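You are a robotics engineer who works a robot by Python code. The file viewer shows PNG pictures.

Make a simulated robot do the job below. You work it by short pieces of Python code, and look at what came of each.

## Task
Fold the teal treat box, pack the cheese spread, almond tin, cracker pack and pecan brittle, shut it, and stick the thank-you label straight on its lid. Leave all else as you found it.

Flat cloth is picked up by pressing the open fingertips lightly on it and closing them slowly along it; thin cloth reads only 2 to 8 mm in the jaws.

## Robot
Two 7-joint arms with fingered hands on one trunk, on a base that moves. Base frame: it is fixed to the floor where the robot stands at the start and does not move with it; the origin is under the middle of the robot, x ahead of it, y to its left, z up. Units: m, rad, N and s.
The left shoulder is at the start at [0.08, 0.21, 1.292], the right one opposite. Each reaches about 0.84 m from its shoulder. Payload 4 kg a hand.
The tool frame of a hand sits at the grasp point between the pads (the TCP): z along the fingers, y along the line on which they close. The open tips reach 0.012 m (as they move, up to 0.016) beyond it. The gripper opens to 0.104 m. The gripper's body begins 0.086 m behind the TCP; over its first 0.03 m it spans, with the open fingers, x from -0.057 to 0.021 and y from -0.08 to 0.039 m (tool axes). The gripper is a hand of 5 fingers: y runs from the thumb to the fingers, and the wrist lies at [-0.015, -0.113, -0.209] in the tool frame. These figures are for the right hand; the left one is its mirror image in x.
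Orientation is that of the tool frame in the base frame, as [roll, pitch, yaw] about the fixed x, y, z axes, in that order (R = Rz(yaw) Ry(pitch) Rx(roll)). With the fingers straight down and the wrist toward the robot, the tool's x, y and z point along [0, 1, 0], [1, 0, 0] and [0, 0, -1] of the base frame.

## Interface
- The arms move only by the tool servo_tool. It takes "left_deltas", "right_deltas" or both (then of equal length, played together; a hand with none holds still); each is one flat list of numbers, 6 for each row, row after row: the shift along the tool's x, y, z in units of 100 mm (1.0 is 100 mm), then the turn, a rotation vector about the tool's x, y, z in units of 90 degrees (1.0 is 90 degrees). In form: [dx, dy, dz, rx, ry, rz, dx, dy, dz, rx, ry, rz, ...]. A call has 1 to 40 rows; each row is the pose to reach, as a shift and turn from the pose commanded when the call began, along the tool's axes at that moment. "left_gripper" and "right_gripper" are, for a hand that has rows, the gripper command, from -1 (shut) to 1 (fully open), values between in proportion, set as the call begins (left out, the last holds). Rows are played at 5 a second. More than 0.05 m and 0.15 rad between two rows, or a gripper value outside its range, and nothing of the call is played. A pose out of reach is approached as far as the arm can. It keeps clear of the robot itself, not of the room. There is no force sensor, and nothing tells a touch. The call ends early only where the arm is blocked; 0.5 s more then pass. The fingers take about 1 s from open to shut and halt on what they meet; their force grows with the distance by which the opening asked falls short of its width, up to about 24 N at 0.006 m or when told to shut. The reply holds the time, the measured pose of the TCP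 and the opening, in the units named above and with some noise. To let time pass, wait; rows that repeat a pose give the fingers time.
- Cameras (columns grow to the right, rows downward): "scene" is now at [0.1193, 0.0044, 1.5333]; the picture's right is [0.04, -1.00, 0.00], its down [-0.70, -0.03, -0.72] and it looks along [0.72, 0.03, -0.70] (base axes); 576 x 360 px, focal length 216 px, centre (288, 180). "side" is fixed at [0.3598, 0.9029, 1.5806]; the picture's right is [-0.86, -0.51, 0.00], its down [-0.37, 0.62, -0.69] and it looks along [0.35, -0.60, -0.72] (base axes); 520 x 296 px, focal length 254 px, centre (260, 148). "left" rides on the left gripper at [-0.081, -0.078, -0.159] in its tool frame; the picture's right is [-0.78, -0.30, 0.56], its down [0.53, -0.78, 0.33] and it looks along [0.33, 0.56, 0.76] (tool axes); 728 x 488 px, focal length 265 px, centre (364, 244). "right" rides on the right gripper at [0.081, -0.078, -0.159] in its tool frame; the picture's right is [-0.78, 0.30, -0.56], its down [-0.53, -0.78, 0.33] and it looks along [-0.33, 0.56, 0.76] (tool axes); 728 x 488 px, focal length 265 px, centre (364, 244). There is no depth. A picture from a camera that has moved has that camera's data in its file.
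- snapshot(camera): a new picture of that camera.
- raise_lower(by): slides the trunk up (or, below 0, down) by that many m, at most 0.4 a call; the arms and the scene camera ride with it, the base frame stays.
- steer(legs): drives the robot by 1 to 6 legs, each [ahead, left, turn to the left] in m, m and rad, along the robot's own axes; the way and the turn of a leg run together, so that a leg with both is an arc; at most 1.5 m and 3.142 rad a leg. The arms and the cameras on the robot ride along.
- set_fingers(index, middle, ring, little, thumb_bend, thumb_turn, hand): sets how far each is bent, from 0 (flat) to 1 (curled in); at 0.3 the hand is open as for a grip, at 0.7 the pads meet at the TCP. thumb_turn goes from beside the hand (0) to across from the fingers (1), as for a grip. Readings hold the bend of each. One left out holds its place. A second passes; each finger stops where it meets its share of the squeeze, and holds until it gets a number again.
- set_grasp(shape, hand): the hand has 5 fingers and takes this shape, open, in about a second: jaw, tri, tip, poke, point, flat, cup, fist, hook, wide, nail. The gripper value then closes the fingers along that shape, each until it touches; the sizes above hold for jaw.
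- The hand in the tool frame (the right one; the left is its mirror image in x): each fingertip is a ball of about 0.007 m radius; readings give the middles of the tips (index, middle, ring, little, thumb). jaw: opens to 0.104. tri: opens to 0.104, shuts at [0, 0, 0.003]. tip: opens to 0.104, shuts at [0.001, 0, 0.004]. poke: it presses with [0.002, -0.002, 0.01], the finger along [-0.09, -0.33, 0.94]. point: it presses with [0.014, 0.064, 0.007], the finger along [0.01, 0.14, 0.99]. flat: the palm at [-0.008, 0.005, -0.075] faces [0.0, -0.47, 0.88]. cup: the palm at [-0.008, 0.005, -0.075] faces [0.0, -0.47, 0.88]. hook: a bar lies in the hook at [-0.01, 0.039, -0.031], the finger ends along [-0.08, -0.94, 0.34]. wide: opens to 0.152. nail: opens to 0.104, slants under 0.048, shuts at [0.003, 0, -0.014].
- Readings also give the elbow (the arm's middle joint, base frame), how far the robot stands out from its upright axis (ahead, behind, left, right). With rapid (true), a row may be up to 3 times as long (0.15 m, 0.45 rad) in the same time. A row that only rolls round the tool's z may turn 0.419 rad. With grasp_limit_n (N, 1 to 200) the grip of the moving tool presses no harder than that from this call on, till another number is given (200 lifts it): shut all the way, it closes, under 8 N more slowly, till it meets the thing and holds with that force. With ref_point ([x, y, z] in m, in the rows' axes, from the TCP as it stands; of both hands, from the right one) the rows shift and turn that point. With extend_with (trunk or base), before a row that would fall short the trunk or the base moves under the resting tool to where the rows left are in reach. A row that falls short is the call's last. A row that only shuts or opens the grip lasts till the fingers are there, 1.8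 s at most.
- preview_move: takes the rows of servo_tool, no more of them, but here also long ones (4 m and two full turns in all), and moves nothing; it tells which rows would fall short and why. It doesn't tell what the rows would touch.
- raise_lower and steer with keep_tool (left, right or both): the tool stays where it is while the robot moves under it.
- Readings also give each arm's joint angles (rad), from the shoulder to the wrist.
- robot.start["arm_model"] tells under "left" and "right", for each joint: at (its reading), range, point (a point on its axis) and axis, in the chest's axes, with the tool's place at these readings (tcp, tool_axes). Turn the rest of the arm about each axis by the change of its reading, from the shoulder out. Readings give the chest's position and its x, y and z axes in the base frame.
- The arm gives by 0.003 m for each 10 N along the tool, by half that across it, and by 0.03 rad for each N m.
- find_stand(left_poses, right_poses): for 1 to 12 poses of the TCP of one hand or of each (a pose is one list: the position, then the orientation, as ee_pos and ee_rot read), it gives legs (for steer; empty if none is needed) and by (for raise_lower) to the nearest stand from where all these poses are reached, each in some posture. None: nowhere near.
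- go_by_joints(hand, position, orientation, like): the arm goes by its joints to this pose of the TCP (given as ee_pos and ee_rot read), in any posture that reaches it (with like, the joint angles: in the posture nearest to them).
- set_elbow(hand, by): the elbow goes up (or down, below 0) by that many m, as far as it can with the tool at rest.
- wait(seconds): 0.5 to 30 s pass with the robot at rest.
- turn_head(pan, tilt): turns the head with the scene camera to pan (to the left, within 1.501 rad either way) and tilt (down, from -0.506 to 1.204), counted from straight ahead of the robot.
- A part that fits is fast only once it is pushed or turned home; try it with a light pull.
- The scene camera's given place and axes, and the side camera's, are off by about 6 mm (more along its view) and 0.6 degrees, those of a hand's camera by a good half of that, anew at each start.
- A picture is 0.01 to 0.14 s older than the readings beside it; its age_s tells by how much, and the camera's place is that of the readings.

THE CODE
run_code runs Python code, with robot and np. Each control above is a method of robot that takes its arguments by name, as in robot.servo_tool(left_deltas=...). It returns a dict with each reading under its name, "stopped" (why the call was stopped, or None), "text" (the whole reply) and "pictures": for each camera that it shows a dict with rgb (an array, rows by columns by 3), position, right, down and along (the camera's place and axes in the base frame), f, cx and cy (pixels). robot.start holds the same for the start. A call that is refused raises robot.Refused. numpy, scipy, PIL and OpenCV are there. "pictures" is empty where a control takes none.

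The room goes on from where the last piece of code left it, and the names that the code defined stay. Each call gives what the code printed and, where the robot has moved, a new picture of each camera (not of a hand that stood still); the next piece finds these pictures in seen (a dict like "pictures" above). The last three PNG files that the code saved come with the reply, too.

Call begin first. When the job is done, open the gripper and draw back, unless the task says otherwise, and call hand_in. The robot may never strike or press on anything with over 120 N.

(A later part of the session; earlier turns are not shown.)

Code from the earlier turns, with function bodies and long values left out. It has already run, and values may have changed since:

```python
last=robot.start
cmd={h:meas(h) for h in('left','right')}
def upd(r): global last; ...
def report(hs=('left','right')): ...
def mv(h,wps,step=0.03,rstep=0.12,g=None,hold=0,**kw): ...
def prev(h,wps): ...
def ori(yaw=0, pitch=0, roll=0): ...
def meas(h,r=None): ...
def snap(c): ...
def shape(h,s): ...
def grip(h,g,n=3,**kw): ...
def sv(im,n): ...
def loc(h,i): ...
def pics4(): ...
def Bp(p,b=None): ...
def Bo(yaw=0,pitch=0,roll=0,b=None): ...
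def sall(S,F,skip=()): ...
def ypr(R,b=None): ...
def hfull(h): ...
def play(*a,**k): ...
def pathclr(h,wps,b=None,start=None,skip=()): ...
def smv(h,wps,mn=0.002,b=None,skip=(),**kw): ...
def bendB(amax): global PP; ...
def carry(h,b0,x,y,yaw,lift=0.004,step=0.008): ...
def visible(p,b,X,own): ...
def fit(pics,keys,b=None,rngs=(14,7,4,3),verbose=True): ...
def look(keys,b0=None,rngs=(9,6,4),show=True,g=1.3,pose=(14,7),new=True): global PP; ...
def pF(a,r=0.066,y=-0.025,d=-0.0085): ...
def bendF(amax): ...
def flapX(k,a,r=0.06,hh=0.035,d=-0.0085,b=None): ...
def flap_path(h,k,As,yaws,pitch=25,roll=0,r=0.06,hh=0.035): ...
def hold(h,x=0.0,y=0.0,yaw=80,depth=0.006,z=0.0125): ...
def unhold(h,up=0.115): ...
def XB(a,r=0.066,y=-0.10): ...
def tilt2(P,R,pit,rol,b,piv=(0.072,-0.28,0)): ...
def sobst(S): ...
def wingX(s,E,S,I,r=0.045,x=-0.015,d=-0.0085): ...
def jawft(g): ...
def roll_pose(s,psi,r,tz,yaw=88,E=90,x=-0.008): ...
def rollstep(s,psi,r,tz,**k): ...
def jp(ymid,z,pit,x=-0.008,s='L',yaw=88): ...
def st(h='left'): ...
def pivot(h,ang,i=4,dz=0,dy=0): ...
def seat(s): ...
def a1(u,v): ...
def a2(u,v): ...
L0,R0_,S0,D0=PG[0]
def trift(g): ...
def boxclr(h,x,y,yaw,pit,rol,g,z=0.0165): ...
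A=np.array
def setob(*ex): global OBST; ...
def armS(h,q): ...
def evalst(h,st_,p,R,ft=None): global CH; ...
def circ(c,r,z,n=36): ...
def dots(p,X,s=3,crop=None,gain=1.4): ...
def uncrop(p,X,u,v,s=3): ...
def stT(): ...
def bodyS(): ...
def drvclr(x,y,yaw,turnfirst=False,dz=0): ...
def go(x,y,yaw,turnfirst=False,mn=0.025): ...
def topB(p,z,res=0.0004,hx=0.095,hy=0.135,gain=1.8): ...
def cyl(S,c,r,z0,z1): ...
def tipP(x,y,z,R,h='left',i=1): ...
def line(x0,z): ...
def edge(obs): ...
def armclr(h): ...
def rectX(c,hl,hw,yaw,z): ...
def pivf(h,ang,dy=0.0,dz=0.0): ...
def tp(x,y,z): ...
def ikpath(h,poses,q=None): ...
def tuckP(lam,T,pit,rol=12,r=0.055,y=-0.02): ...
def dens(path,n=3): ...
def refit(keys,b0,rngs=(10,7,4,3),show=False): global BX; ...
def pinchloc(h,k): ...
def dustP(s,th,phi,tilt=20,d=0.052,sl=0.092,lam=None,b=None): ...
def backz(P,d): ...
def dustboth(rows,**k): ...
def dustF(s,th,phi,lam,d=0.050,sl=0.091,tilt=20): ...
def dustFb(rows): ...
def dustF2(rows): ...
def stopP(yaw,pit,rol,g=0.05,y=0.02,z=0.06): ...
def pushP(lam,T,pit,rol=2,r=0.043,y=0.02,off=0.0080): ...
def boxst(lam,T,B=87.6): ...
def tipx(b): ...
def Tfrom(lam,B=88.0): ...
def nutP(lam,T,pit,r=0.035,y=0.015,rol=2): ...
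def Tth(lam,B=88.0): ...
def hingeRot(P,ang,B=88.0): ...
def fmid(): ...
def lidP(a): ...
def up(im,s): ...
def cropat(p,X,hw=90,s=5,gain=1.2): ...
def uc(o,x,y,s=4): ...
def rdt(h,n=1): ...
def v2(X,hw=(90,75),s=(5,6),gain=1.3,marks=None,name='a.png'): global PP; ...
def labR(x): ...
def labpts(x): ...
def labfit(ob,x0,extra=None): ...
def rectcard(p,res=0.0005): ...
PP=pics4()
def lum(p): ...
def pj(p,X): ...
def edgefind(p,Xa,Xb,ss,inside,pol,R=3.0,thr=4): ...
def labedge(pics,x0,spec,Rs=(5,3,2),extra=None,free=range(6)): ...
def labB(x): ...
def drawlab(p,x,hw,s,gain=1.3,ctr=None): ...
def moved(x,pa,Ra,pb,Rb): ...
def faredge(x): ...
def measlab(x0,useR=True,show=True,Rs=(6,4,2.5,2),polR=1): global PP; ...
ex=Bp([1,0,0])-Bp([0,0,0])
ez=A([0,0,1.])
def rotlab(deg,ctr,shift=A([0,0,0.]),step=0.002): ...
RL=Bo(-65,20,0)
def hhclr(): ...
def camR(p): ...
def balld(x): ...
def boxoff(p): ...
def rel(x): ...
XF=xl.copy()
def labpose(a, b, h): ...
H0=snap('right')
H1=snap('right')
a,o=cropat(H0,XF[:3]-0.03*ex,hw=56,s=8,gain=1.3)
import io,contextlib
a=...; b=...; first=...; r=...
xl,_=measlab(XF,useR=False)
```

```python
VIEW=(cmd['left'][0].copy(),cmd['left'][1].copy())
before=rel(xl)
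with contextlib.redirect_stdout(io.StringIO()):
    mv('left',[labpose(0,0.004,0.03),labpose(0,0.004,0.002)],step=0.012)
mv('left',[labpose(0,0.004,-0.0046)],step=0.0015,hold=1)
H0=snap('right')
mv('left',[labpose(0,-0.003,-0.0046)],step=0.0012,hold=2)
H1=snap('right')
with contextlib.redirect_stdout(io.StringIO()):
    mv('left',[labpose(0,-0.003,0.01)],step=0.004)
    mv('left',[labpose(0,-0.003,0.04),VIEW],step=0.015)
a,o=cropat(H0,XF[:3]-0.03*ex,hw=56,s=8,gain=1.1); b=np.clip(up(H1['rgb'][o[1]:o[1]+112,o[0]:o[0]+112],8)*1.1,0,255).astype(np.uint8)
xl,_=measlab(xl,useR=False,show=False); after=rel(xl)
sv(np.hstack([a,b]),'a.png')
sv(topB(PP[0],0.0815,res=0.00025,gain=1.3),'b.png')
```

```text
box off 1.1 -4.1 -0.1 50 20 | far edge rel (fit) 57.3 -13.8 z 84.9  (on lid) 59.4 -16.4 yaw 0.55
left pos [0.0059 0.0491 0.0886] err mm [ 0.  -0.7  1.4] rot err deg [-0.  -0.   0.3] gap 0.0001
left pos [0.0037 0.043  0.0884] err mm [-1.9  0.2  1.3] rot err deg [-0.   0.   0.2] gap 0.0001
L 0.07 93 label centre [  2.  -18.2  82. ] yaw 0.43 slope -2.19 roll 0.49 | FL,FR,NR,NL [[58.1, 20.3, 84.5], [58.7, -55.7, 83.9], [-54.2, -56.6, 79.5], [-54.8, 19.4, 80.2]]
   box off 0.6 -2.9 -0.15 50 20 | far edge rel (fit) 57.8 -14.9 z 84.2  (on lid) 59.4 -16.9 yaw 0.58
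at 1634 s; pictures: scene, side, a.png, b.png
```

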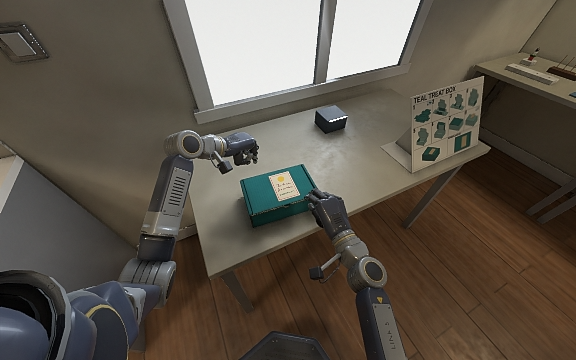

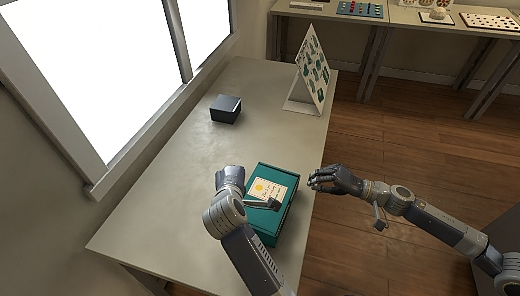

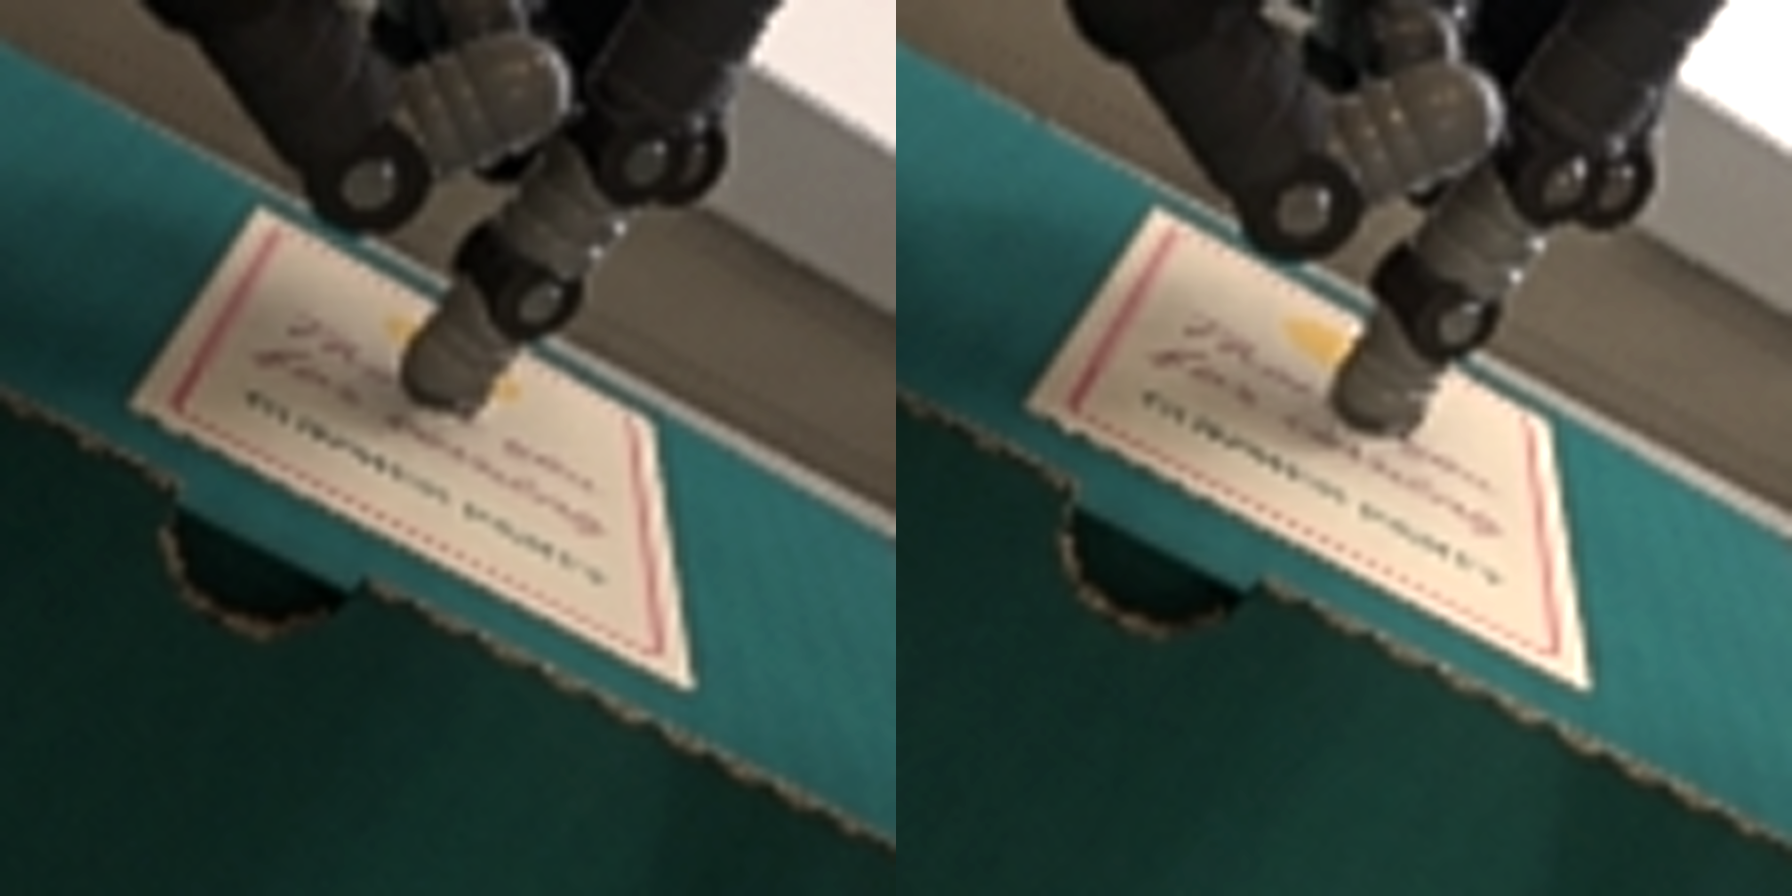

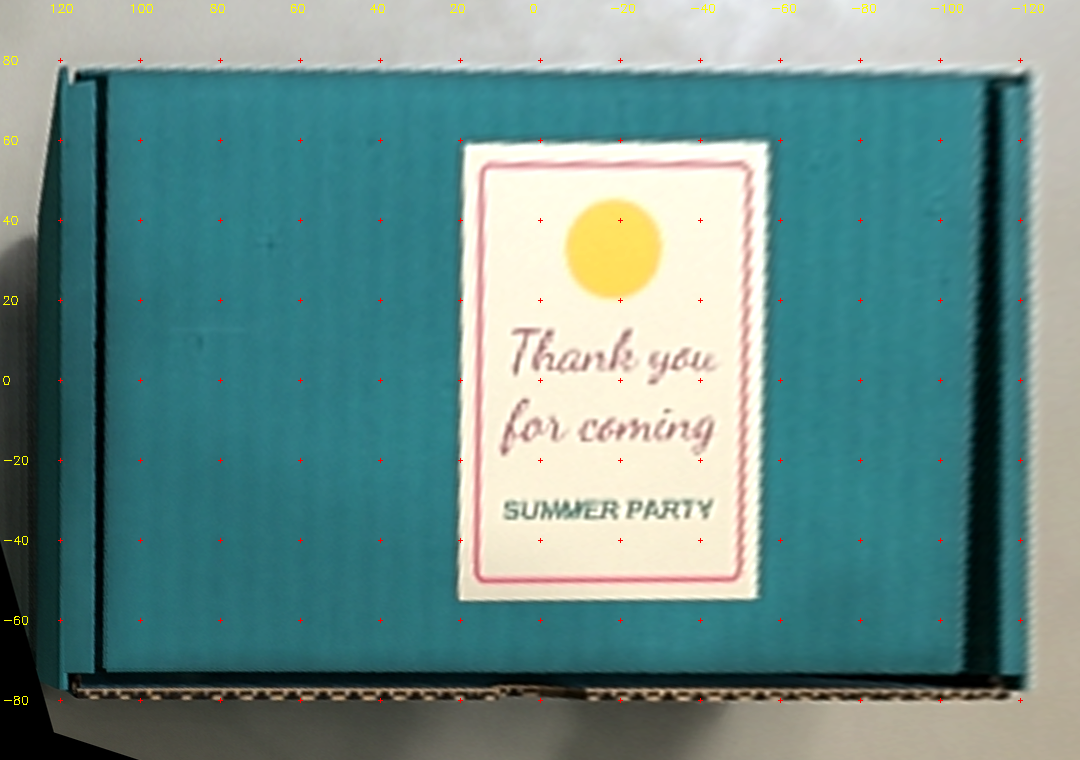

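```python
wl=[(Bp([0.03,0.17,0.24]),Bo(-65,22,0)),(Bp([-0.03,0.24,0.27]),Bo(-60,22,0))]
wr=[(cmd['right'][0]+A([-0.01,-0.03,0.06]),ori(-3,45,0)),(Bp([-0.12,-0.15,0.27]),Bo(0,25,0))]
prev('left',wl); prev('right',wr); print(pathclr('left',wl),pathclr('right',wr))
mv('left',wl); mv('right',wr,rstep=0.08)
shape('left','jaw'); shape('right','jaw')
grip('left',1,n=3,grasp_limit_n=200); grip('right',1,n=3,grasp_limit_n=200)
r=robot.wait(seconds=10); upd(r)
report(); print(armclr('left'),armclr('right'))
PP=pics4()
c1,_=cropat(PP[0],Bp([0,0,0.05]),hw=112,s=4,gain=1.4); c2,_=cropat(PP[1],Bp([0,0,0.05]),hw=112,s=4,gain=1.4)
sv(np.hstack([c1,c2]),'a.png')
sv(np.vstack([up(D0['rgb'][10:280,170:400],3),up(PP[3]['rgb'][10:280,170:400],3)]),'b.png')
```

```text
every row is in reach
left fingertips at the last pose, as now bent (base frame): [[0.516, 0.734, 1.067], [0.511, 0.759, 1.112], [0.52, 0.773, 1.118], [0.527, 0.783, 1.124], [0.501, 0.747, 1.107]]
every row is in reach
right fingertips at the last pose, as now bent (base frame): [[0.493, 0.349, 1.069], [0.495, 0.332, 1.069], [0.456, 0.31, 1.114], [0.453, 0.298, 1.12], [0.471, 0.337, 1.059]]
(np.float64(0.08545891215271322), (0, 30, 'index3', 'box'), np.float64(0.19800319740737513)) (np.float64(0.11710652092930135), (4, 22, 'middle3', 'box'), np.float64(0.19620196176826005))
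left pos [-0.0119  0.3023  0.2714] err mm [-0.6 -1.5  1.4] rot err deg [ 0.1  0.  -0.2] gap 0.0001
right pos [-0.1268 -0.0778  0.2665] err mm [-1.8  2.2 -3.5] rot err deg [ 0.2 -0.1 -0. ] gap 0.0089
left pos [-0.0121  0.302   0.2716] err mm [-0.9 -1.8  1.6] rot err deg [ 0.1 -0.1 -0.2] gap 0.1036
right pos [-0.1268 -0.0783  0.267 ] err mm [-1.8  1.6 -3. ] rot err deg [ 0.  -0.2 -0.1] gap 0.103
0.161 0.321
at 1652 s; pictures: scene, right, left, side, a.png, b.png
```

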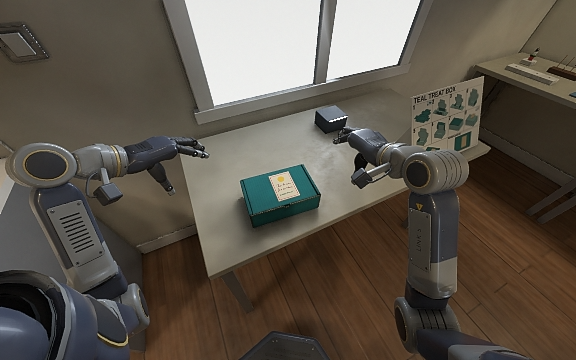

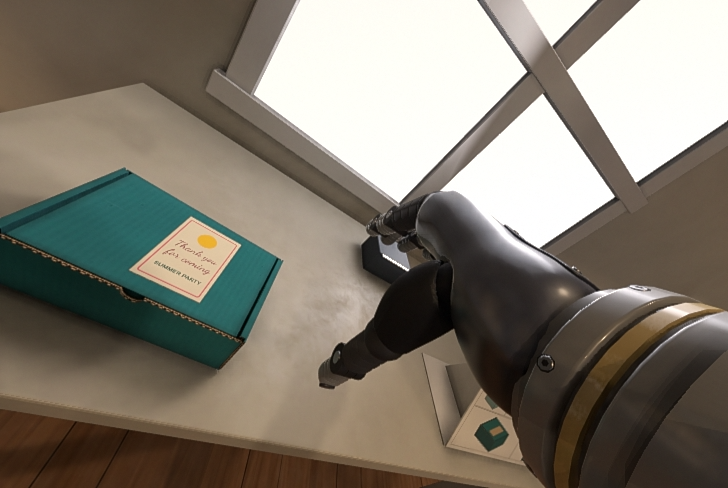

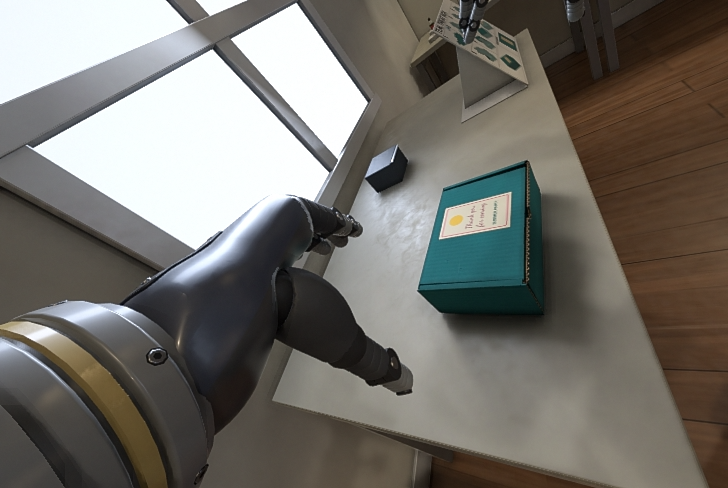

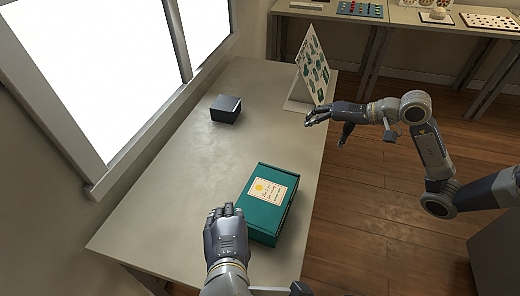

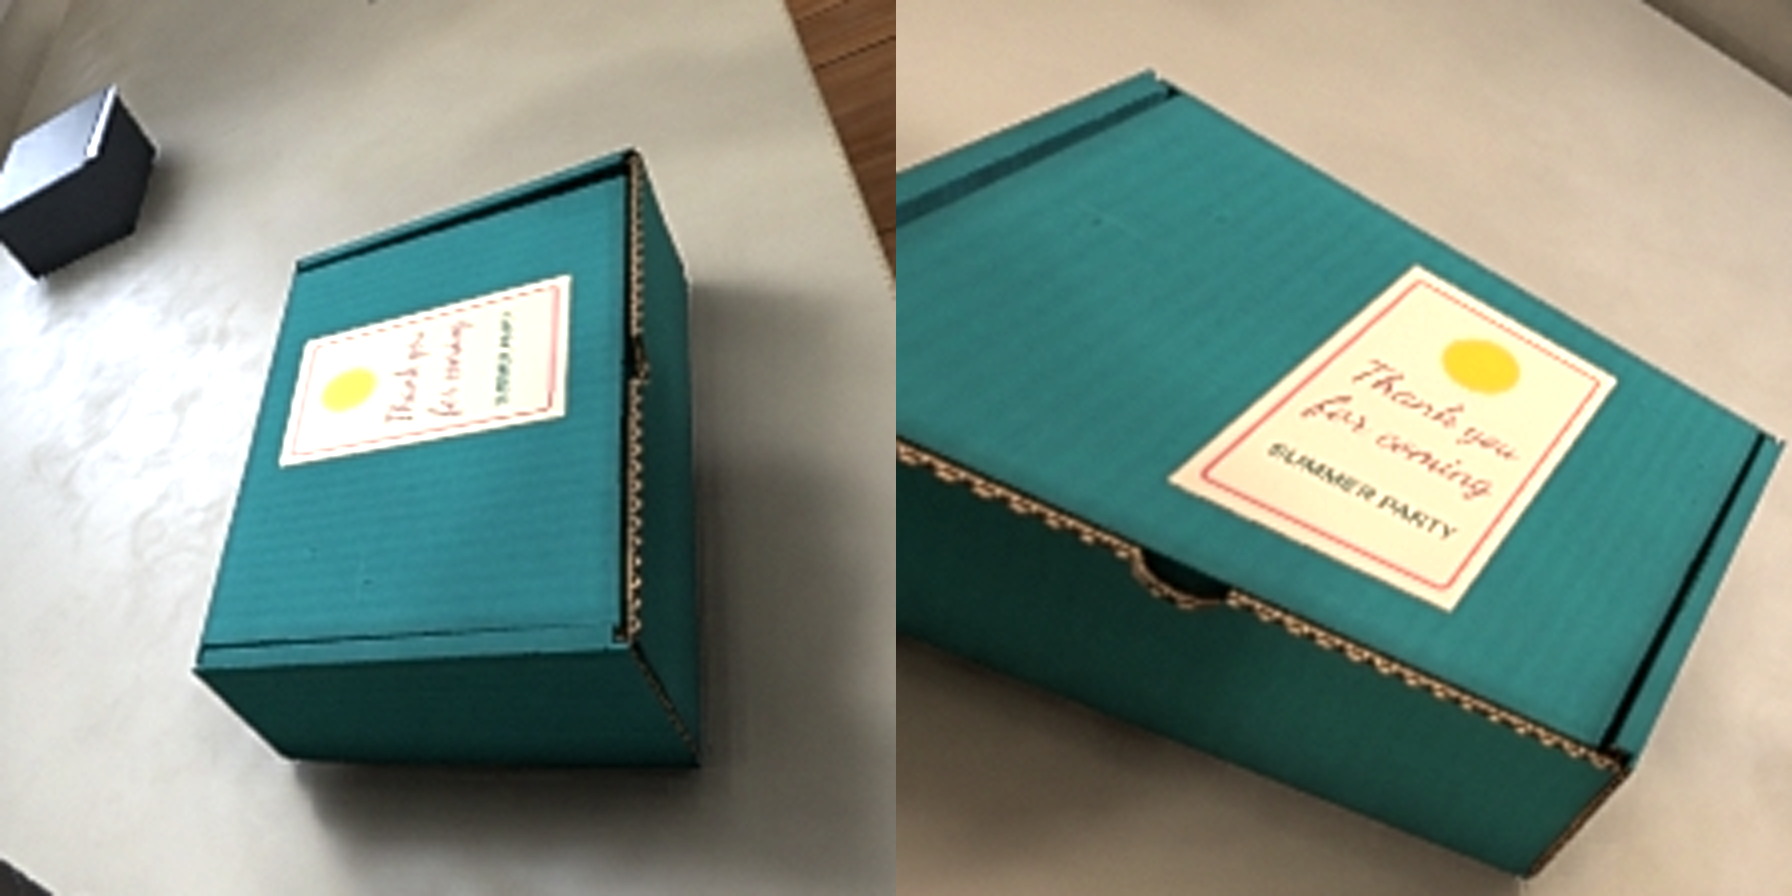

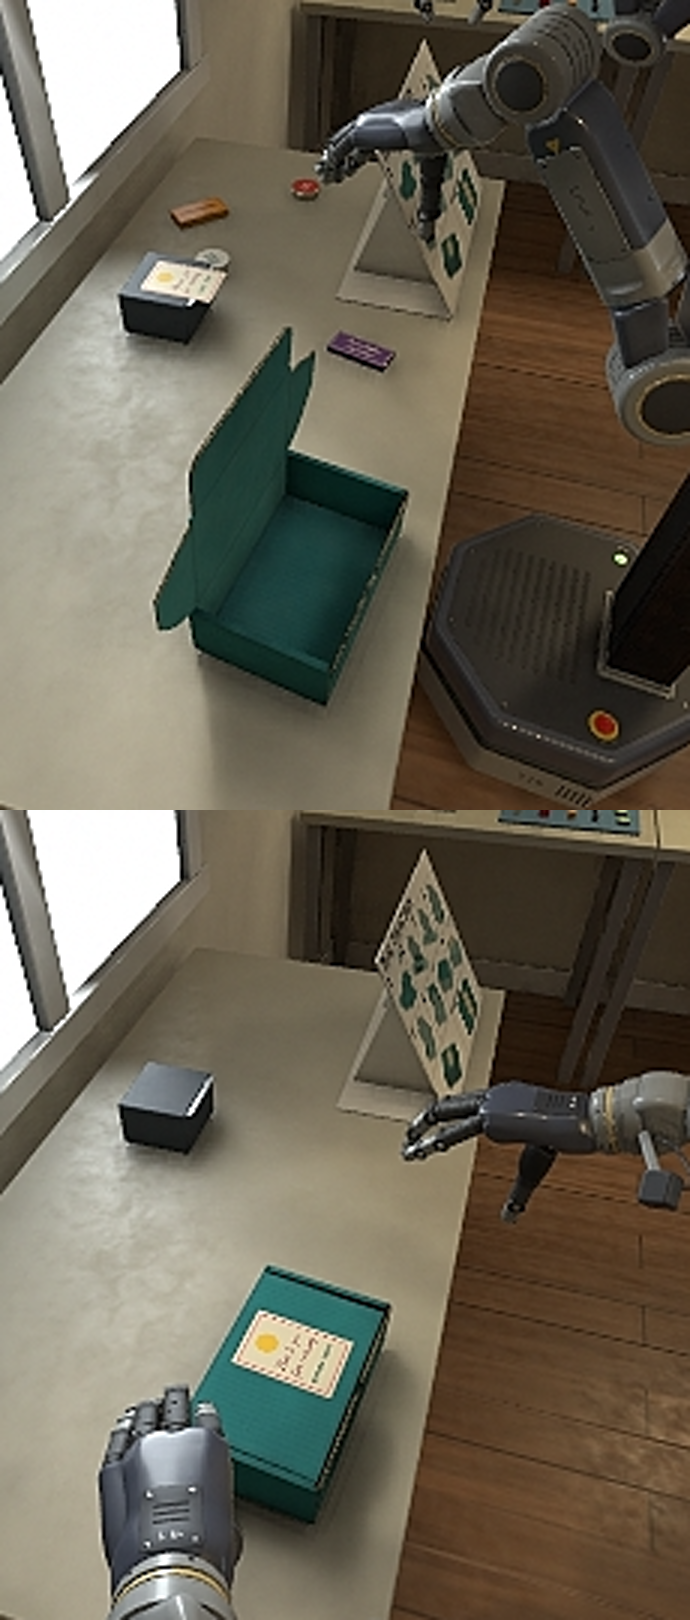

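Request:
hand_in()

```text
Handed in.
```

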